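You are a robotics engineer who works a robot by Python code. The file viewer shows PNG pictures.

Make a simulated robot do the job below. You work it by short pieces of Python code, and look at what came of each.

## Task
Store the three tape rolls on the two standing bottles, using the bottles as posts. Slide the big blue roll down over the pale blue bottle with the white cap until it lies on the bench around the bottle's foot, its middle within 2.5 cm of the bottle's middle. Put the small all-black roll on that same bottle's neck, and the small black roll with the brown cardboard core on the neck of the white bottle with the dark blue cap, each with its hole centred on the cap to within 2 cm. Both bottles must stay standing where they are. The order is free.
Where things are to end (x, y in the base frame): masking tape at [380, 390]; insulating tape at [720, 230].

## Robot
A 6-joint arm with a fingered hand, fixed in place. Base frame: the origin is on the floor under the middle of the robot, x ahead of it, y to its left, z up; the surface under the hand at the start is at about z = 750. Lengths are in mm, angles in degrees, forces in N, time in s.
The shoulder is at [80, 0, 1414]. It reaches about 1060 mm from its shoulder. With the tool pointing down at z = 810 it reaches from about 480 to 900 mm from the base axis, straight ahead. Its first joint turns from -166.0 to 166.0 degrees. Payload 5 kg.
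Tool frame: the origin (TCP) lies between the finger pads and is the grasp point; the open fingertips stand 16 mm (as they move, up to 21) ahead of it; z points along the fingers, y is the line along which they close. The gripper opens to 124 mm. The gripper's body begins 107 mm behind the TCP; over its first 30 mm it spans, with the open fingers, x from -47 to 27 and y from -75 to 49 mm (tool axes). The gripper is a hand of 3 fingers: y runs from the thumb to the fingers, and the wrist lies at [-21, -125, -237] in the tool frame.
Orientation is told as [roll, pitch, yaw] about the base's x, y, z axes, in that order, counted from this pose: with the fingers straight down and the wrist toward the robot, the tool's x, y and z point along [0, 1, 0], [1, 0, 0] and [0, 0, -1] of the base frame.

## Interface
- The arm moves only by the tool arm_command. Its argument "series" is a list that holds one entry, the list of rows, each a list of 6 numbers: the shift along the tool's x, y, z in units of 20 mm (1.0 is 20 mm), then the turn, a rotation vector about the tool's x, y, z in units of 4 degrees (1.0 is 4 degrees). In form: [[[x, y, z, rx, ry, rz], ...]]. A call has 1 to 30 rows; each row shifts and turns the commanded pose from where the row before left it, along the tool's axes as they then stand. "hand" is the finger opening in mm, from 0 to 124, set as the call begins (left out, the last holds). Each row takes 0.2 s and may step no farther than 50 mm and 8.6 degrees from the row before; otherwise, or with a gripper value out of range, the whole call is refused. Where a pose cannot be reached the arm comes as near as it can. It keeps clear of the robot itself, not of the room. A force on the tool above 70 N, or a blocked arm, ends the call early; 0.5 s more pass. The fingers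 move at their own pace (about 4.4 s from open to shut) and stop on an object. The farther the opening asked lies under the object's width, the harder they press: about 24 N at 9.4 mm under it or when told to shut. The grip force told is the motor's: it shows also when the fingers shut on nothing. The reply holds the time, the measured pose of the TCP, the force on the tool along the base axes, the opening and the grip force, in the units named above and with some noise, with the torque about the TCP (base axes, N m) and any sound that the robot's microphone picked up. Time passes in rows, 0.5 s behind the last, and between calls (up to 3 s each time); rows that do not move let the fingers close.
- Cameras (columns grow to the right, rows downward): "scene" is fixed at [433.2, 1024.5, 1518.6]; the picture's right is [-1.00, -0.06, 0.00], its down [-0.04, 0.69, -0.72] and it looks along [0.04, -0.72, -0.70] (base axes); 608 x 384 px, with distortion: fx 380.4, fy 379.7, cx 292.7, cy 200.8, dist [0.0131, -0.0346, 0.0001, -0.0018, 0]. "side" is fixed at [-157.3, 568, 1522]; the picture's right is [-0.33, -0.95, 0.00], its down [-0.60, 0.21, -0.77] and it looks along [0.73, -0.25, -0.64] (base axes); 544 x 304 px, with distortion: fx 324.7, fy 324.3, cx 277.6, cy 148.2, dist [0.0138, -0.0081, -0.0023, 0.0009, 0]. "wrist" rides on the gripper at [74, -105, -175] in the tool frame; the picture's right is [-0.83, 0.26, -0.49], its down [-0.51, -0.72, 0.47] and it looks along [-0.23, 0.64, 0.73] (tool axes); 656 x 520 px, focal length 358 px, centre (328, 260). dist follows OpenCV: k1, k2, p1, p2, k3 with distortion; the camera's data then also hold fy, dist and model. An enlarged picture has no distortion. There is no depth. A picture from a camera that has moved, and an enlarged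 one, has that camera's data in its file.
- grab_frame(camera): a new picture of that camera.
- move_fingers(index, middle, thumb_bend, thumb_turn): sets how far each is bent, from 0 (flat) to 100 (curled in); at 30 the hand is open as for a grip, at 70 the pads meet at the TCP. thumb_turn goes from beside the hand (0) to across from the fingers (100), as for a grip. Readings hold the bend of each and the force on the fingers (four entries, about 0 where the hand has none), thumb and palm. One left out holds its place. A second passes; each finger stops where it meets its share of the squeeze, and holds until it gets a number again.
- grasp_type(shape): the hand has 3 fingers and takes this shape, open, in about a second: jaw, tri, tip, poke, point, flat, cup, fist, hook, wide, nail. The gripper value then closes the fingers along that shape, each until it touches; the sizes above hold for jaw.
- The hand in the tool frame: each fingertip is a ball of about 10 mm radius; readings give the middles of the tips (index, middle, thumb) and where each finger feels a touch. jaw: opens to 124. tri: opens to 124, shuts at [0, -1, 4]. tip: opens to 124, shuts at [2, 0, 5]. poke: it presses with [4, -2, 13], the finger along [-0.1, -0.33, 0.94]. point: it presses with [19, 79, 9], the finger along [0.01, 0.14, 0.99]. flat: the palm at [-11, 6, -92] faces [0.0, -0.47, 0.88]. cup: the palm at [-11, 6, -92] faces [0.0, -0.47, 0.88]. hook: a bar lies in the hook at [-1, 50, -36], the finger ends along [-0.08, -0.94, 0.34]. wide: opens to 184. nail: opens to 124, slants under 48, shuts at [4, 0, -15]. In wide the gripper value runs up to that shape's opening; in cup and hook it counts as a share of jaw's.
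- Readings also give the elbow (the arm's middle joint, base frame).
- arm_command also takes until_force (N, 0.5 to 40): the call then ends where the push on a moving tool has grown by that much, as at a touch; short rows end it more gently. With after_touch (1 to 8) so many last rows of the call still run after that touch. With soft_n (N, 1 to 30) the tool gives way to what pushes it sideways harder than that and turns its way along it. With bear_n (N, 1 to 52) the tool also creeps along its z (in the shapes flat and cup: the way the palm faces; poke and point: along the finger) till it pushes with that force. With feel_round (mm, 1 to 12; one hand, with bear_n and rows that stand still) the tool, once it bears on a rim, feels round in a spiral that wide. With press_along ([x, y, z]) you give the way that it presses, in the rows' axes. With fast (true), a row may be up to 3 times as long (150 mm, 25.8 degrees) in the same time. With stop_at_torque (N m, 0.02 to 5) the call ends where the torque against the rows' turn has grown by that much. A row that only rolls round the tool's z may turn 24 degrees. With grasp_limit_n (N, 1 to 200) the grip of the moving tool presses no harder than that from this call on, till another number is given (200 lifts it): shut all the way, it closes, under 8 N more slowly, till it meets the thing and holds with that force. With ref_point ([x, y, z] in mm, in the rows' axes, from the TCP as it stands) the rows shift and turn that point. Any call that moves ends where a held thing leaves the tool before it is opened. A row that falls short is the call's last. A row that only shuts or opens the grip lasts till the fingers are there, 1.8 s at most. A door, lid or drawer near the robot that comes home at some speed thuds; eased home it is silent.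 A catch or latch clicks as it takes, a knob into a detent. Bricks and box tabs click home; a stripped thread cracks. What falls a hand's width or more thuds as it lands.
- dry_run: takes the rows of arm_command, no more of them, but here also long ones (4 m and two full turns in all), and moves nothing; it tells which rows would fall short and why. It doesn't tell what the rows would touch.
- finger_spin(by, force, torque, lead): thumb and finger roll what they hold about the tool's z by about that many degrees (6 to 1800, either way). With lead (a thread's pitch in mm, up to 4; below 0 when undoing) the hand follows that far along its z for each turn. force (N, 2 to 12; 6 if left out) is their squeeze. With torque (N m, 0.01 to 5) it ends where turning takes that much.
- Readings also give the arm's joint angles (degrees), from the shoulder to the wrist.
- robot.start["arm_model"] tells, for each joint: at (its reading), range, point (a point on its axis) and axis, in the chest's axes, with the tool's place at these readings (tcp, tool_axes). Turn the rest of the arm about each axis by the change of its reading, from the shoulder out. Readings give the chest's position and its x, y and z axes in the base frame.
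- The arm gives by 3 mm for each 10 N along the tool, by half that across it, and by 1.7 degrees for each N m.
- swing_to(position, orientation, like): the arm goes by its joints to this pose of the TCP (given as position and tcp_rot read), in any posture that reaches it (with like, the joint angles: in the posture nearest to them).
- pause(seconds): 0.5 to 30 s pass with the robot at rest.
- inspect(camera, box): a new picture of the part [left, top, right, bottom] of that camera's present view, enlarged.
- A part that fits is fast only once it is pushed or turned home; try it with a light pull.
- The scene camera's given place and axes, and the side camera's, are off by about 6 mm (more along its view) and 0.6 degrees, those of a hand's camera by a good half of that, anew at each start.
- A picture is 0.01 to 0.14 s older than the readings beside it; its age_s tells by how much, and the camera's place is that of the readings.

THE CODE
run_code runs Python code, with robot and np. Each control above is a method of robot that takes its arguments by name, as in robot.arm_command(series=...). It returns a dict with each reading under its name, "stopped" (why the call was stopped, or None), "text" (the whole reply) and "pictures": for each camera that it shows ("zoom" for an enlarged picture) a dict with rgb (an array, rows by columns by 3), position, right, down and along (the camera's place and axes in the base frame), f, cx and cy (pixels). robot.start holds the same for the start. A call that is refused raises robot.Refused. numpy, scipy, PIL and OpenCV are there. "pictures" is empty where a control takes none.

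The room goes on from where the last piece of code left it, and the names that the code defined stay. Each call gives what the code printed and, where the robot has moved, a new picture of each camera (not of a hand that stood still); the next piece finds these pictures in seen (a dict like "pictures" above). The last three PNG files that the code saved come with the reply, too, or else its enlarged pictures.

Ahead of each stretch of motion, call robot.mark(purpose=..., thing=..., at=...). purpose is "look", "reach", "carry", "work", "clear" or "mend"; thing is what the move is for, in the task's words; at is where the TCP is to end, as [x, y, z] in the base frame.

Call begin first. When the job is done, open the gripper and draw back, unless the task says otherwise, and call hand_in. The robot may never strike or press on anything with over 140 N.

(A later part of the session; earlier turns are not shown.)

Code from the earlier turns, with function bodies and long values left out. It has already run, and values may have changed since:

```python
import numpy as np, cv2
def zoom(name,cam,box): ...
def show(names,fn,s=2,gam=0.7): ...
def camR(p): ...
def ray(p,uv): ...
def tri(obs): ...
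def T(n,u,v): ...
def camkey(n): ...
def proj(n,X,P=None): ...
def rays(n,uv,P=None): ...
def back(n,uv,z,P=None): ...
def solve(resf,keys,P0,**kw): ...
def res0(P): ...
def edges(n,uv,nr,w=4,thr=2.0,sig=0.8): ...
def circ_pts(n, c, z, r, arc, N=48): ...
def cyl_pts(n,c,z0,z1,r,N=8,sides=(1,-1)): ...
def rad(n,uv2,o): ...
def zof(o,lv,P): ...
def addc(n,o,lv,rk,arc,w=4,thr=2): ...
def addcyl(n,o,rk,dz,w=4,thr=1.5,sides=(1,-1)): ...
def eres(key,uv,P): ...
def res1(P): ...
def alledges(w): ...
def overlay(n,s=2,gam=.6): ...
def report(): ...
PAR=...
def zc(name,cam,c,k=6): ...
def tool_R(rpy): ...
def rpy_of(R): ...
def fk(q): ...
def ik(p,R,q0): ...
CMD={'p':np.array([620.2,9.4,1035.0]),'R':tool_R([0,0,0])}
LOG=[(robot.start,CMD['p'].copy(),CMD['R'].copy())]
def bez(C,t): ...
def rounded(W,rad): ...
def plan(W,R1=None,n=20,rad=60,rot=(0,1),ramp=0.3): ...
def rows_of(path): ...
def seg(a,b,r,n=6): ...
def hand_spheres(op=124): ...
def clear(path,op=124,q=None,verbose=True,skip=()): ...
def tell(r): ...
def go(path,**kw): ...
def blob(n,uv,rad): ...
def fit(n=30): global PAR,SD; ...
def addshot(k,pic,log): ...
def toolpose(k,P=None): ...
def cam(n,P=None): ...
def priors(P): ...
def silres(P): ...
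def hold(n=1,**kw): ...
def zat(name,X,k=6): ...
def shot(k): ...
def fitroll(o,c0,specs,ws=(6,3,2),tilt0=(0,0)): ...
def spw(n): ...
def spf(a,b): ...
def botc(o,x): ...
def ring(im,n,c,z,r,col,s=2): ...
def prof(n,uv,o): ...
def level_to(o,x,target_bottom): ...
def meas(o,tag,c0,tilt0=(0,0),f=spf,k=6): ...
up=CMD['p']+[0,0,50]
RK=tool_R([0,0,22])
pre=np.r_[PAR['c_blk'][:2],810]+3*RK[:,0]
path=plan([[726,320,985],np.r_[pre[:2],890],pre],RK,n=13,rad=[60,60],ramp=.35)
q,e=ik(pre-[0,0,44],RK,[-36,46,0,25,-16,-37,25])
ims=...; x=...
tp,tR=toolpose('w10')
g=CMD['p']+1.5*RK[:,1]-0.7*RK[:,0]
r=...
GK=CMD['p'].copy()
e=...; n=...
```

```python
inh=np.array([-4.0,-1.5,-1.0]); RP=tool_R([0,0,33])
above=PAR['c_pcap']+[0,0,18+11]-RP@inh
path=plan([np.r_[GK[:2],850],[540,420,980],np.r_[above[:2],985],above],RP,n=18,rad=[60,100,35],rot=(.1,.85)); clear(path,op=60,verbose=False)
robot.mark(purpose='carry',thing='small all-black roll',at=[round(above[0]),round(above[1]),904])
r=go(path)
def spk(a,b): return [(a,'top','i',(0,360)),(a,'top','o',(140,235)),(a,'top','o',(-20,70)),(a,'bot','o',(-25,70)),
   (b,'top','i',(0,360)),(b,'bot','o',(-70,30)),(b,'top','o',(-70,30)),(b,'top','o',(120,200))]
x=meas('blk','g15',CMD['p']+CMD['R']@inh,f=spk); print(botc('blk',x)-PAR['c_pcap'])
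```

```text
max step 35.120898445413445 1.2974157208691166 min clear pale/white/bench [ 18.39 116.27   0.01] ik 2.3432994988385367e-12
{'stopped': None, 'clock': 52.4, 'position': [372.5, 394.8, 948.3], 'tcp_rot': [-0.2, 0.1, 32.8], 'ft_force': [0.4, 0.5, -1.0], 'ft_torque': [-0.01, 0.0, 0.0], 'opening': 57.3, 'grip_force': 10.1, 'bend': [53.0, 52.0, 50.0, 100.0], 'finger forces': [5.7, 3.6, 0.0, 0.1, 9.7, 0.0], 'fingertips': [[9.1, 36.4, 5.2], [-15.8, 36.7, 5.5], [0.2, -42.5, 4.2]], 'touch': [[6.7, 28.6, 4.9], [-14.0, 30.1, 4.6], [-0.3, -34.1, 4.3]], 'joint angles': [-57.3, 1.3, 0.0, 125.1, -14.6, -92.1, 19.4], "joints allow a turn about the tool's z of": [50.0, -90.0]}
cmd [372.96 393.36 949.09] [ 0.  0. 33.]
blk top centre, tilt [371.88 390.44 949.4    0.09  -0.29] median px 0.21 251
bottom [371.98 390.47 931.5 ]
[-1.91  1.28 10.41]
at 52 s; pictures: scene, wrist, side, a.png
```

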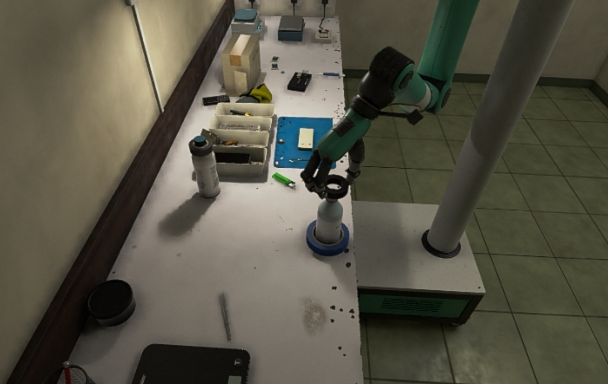

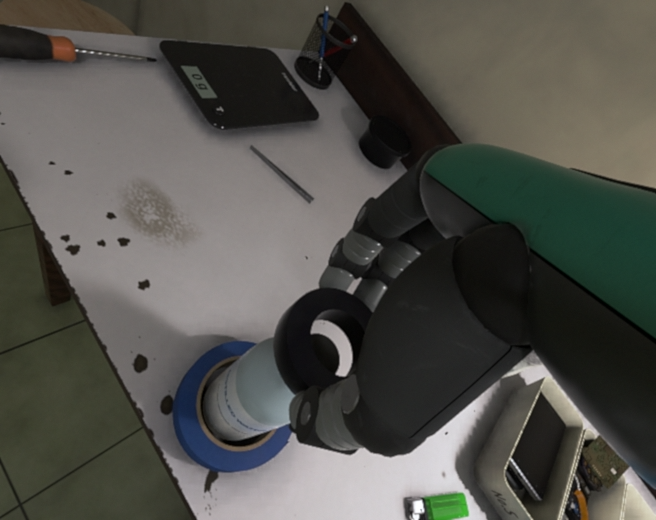

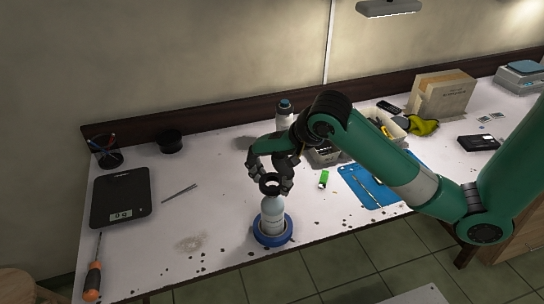

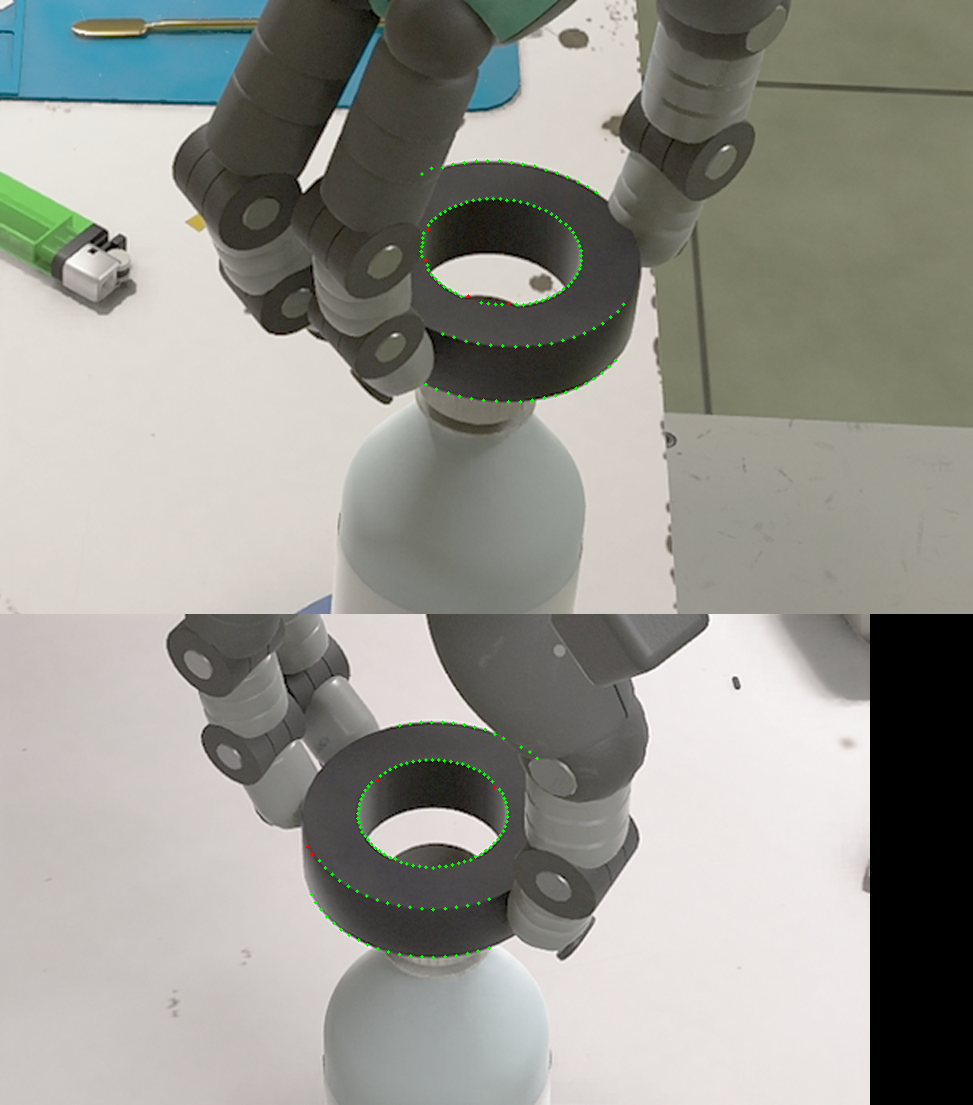

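```python
p0_=CMD['p'].copy(); d=PAR['c_pcap']-botc('blk',x)
dz=np.cumsum([1.5,3,4,4.5,4.5,4.5,4.5,4.5,4,3,2,1.4,1,1,1,1,1,1,1,1])
path=[(p0_+np.r_[d[:2]*min(1,z/6),-z],CMD['R'].copy()) for z in dz]
r=go(path,until_force=2)
x=meas('blk','g16',x[:3]+[d[0],d[1],r['position'][2]-LOG[-2][0]['position'][2]],x[3:],f=spk); print(botc('blk',x)-PAR['c_pcap'])
```

```text
clock: 57.1
position: [374.5, 393.4, 901.8]
tcp_rot: [-0.2, 0.1, 32.8]
ft_force: [0.9, 0.3, 0.9]
ft_torque: [0.0, -0.01, 0.02]
opening: 56.6
grip_force: 9.8
shape: jaw
bend: [53.0, 52.0, 52.0, 100.0]
finger forces: [5.7, 4.3, 0.1, 0.0, 9.7, 0.0]
fingertips: [[9.1, 36.4, 5.2], [-15.8, 36.7, 5.5], [0.0, -41.5, 2.9]]
touch: [[6.4, 29.2, 5.2], [-14.8, 30.0, 4.6], [-0.3, -34.1, 2.3]]
joint angles: [-56.9, -1.8, 0.0, 120.5, -14.4, -84.4, 21.0]
elbow: [92.1, 23.8, 998.5]
joints allow a turn about the tool's z of: [60.0, -100.0]
chest position: [-0.4, 0.1, 1413.3]
chest axes: [[1.0, -0.0002, 0.0], [0.0002, 1.0, 0.0], [0.0, 0.0, 1.0]]
stopped in row 20: the force on the tool changed by as much as was asked; the commanded pose now lies on the row's line, as far along as the tool got
{'stopped': "stopped in row 20: the force on the tool changed by as much as was asked; the commanded pose now lies on the row's line, as far along as the tool got", 'clock': 57.1, 'position': [374.5, 393.4, 901.8], 'tcp_rot': [-0.2, 0.1, 32.8], 'ft_force': [0.9, 0.3, 0.9], 'ft_torque': [0.0, -0.01, 0.02], 'opening': 56.6, 'grip_force': 9.8, 'bend': [53.0, 52.0, 52.0, 100.0], 'finger forces': [5.7, 4.3, 0.1, 0.0, 9.7, 0.0], 'fingertips': [[9.1, 36.4, 5.2], [-15.8, 36.7, 5.5], [0.0, -41.5, 2.9]], 'touch': [[6.4, 29.2, 5.2], [-14.8, 30.0, 4.6], [-0.3, -34.1, 2.3]], 'joint angles': [-56.9, -1.8, 0.0, 120.5, -14.4, -84.4, 21.0], "joints allow a turn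 about the tool's z of": [60.0, -100.0], 'stopped in row 20': "the force on the tool changed by as much as was asked; the commanded pose now lies on the row's line, as far along as the tool got"}
cmd [374.5 393.4 901.8] [-0.2  0.1 32.8]
blk top centre, tilt [373.85 389.11 903.15  -0.26   0.21] median px 0.26 216
bottom [373.78 389.03 885.24]
[ -0.1   -0.16 -35.84]
at 57 s; pictures: scene, wrist, side, a.png
```

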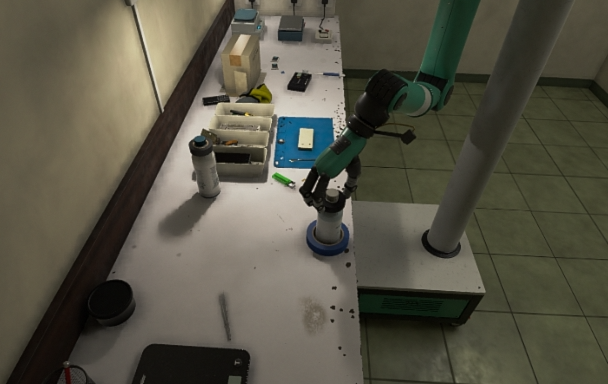

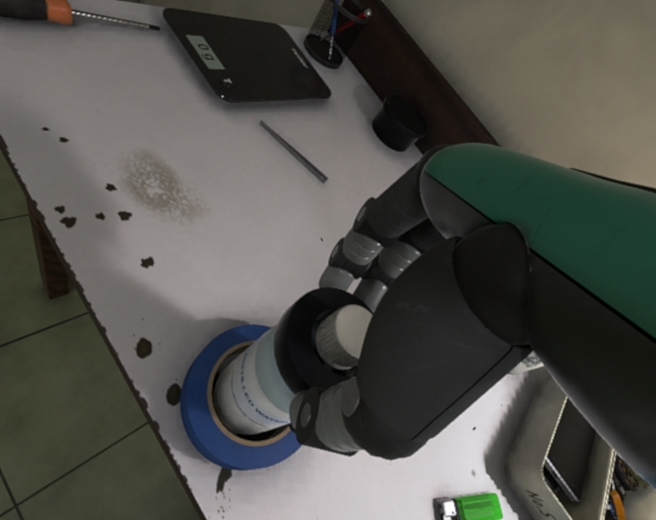

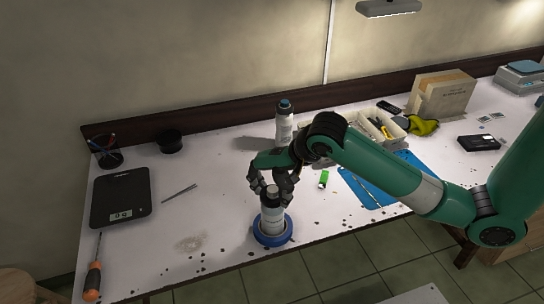

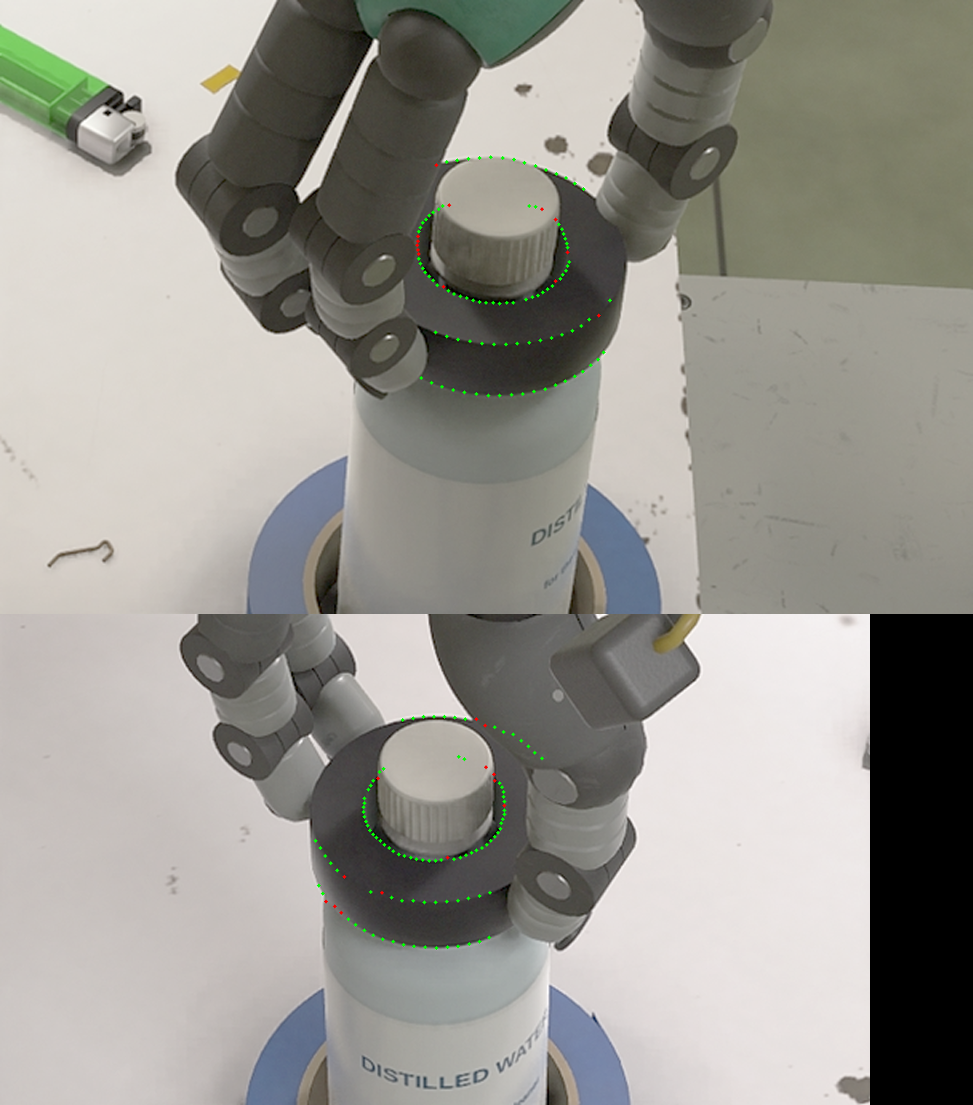

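```python
CMD['R']=RP.copy(); up=CMD['p']+[0,0,135]
robot.mark(purpose='clear',thing='small all-black roll',at=up.round(0).tolist())
r=hold(1,hand=98)
if r['opening']>85:
    path=plan([up],n=8,ramp=.45); clear(path,op=98,verbose=False); r=go(path,hand=124)
zat('sc_f1',PAR['c_pcap']-[0,0,95],4.5); zat('sd_f1',PAR['c_pcap']-[0,0,85],4.2)
zat('sc_f2',PAR['c_wcap']-[0,0,85],5); zat('sd_f2',PAR['c_wcap']-[0,0,85],5)
sp=lambda t:[(c+t,lv,rk,(-70,70)) for c in('sc_','sd_') for lv,rk in(('top','o'),('top','i'),('bot','o'))]
for o,t,b,z in(('blue','f1','pcap',774.4),('blk','f1','pcap',903.2),('core','f2','wcap',925)):
    x,_=fitroll(o,np.r_[PAR['c_'+b][:2],z],sp(t),ws=(4,3,2)); print('  off axis',x[:2]-PAR['c_'+b][:2],'bottom over bench',botc(o,x)[2]-PAR['bench'][0])
for n,b in(('sc_f1','pcap'),('sd_f1','pcap'),('sc_f2','wcap'),('sd_f2','wcap')):
    c=PAR['c_'+b]; uv,nr=cyl_pts(n,c,c[2]-9,c[2]-3,15,3); print(n,'cap shift px',eres((n,b,'cyl','s',0),edges(n,uv,nr,3,1.5),PAR))
show(['sc_f1','sd_f1'],'a.png',1.4); show(['sc_f2','sd_f2'],'b.png',1.4)
```

```text
{'stopped': None, 'clock': 58.5, 'position': [374.4, 393.3, 901.5], 'tcp_rot': [-0.2, 0.1, 32.8], 'ft_force': [1.0, -0.2, 0.5], 'mean force': [0.11, 0.42, 0.45], 'ft_torque': [0.0, 0.02, 0.01], 'opening': 97.7, 'grip_force': 0.0, 'bend': [39.0, 38.0, 39.0, 99.0], 'finger forces': [0.0, 0.0, 0.1, 0.1, 0.0, 0.1], 'fingertips': [[8.0, 58.5, 5.5], [-15.4, 59.0, 5.1], [-0.2, -59.8, 3.5]], 'joint angles': [-56.9, -1.9, 0.0, 120.5, -14.4, -84.4, 21.0], "joints allow a turn about the tool's z of": [60.0, -100.0]}
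cmd [374.5 393.4 901.8] [ 0.  0. 33.]
max step 24.872477197525427 4.912808913988333e-15 min clear pale/white/bench [ 20.38 296.93 138.13] ik 2.8621602260348168e-11
{'stopped': None, 'clock': 60.5, 'position': [374.0, 393.0, 1035.7], 'tcp_rot': [-0.2, 0.1, 32.8], 'ft_force': [-0.2, 0.0, 0.2], 'ft_torque': [0.0, -0.02, 0.0], 'opening': 120.9, 'grip_force': 0.2, 'bend': [31.0, 30.0, 32.0, 97.0], 'finger forces': [0.0, 0.1, 0.0, 0.1, 0.0, 0.0], 'fingertips': [[8.3, 68.2, 3.8], [-16.1, 71.1, 4.9], [0.0, -72.7, 2.1]], 'joint angles': [-56.9, 9.4, 0.0, 132.0, -15.0, -106.5, 15.3], "joints allow a turn about the tool's z of": [30.0, -70.0]}
cmd [ 374.5  393.4 1036.8] [ 0.  0. 33.]
blue top centre, tilt [373.83 388.71 774.17  -0.07   0.06] median px 0.03 159
  off axis [-0.05 -0.48] bottom over bench -0.23471170872892344
blk top centre, tilt [374.15 388.82 902.99  -0.47   0.22] median px 0.15 156
  off axis [ 0.27 -0.37] bottom over bench 135.7015498175607
core top centre, tilt [721.34 231.36 927.37  -1.55  -0.32] median px 0.2 105
  off axis [-1.11  3.5 ] bottom over bench 158.9733492503252
sc_f1 cap shift px [0.33 0.33 0.08 0.58 0.58 0.33]
sd_f1 cap shift px [ 0.82  0.82  0.57 -0.18 -0.18 -1.17]
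sc_f2 cap shift px [-0.55 -0.55 -1.97  0.39  0.39 -2.18]
sd_f2 cap shift px [ 1.93  1.92  1.67 -1.55]
at 61 s; pictures: scene, wrist, side, a.png, b.png
```

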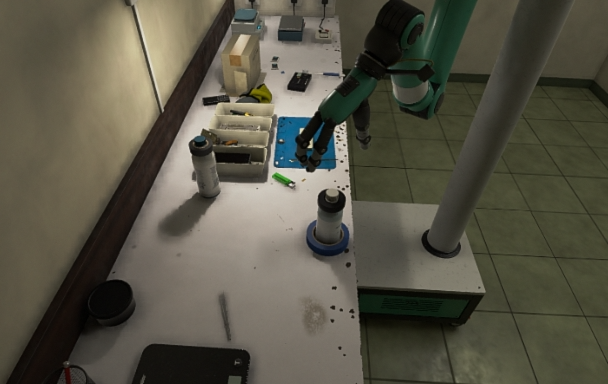

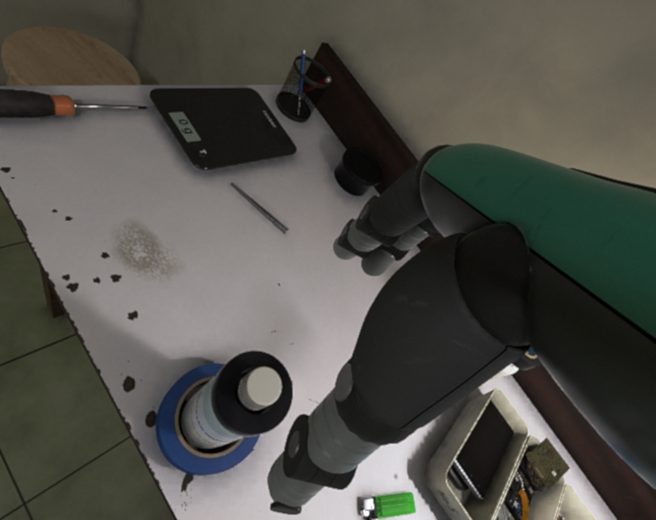

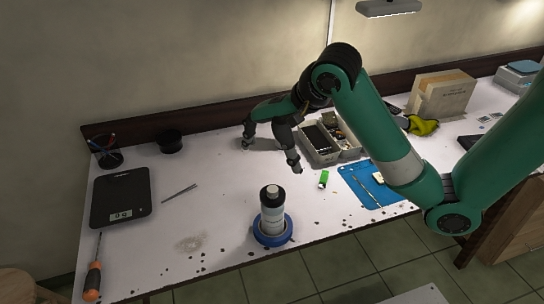

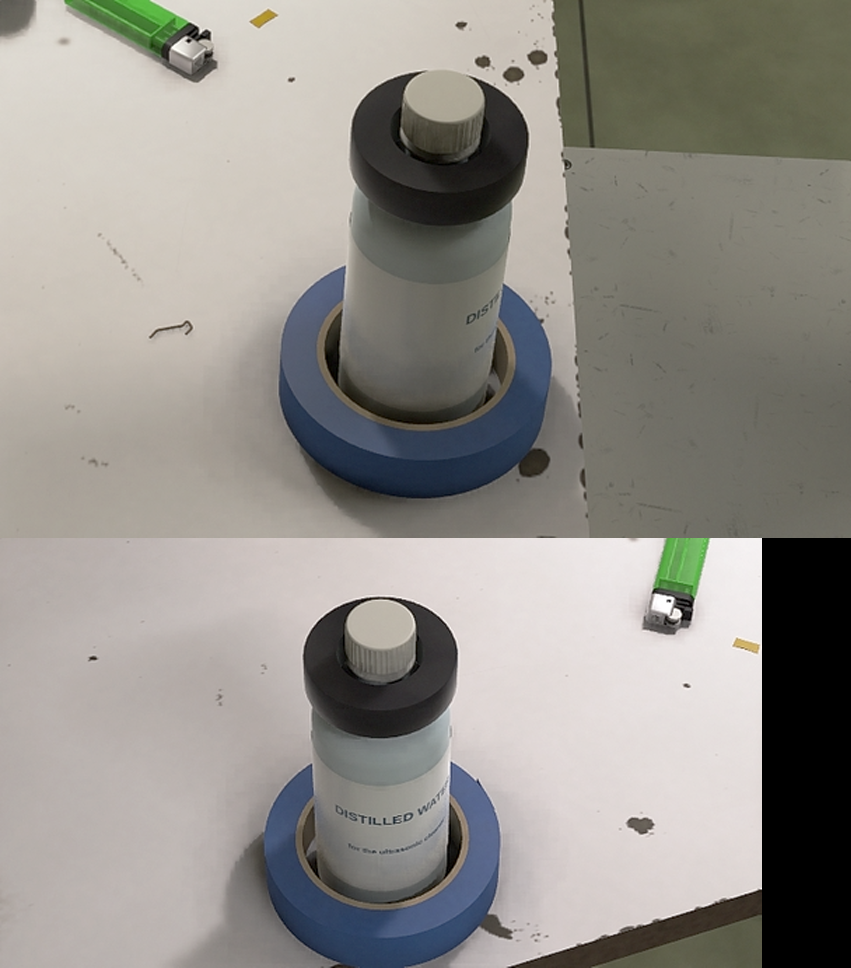

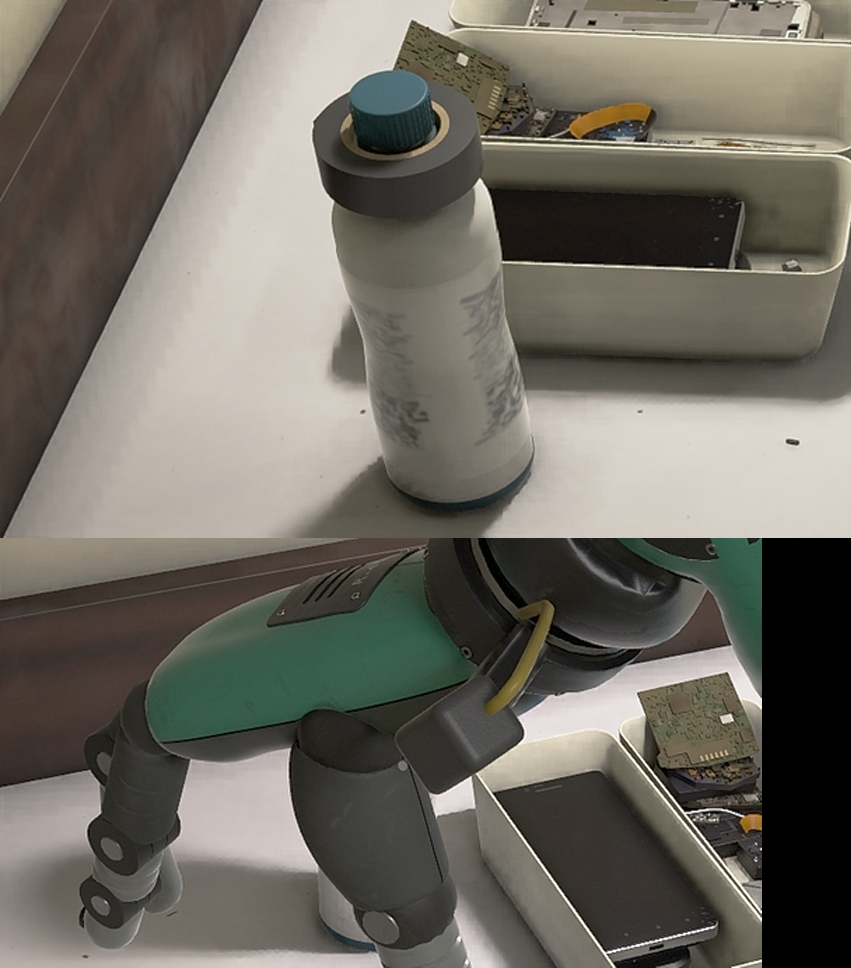

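Request:
hand_in()

```text
Handed in.
```

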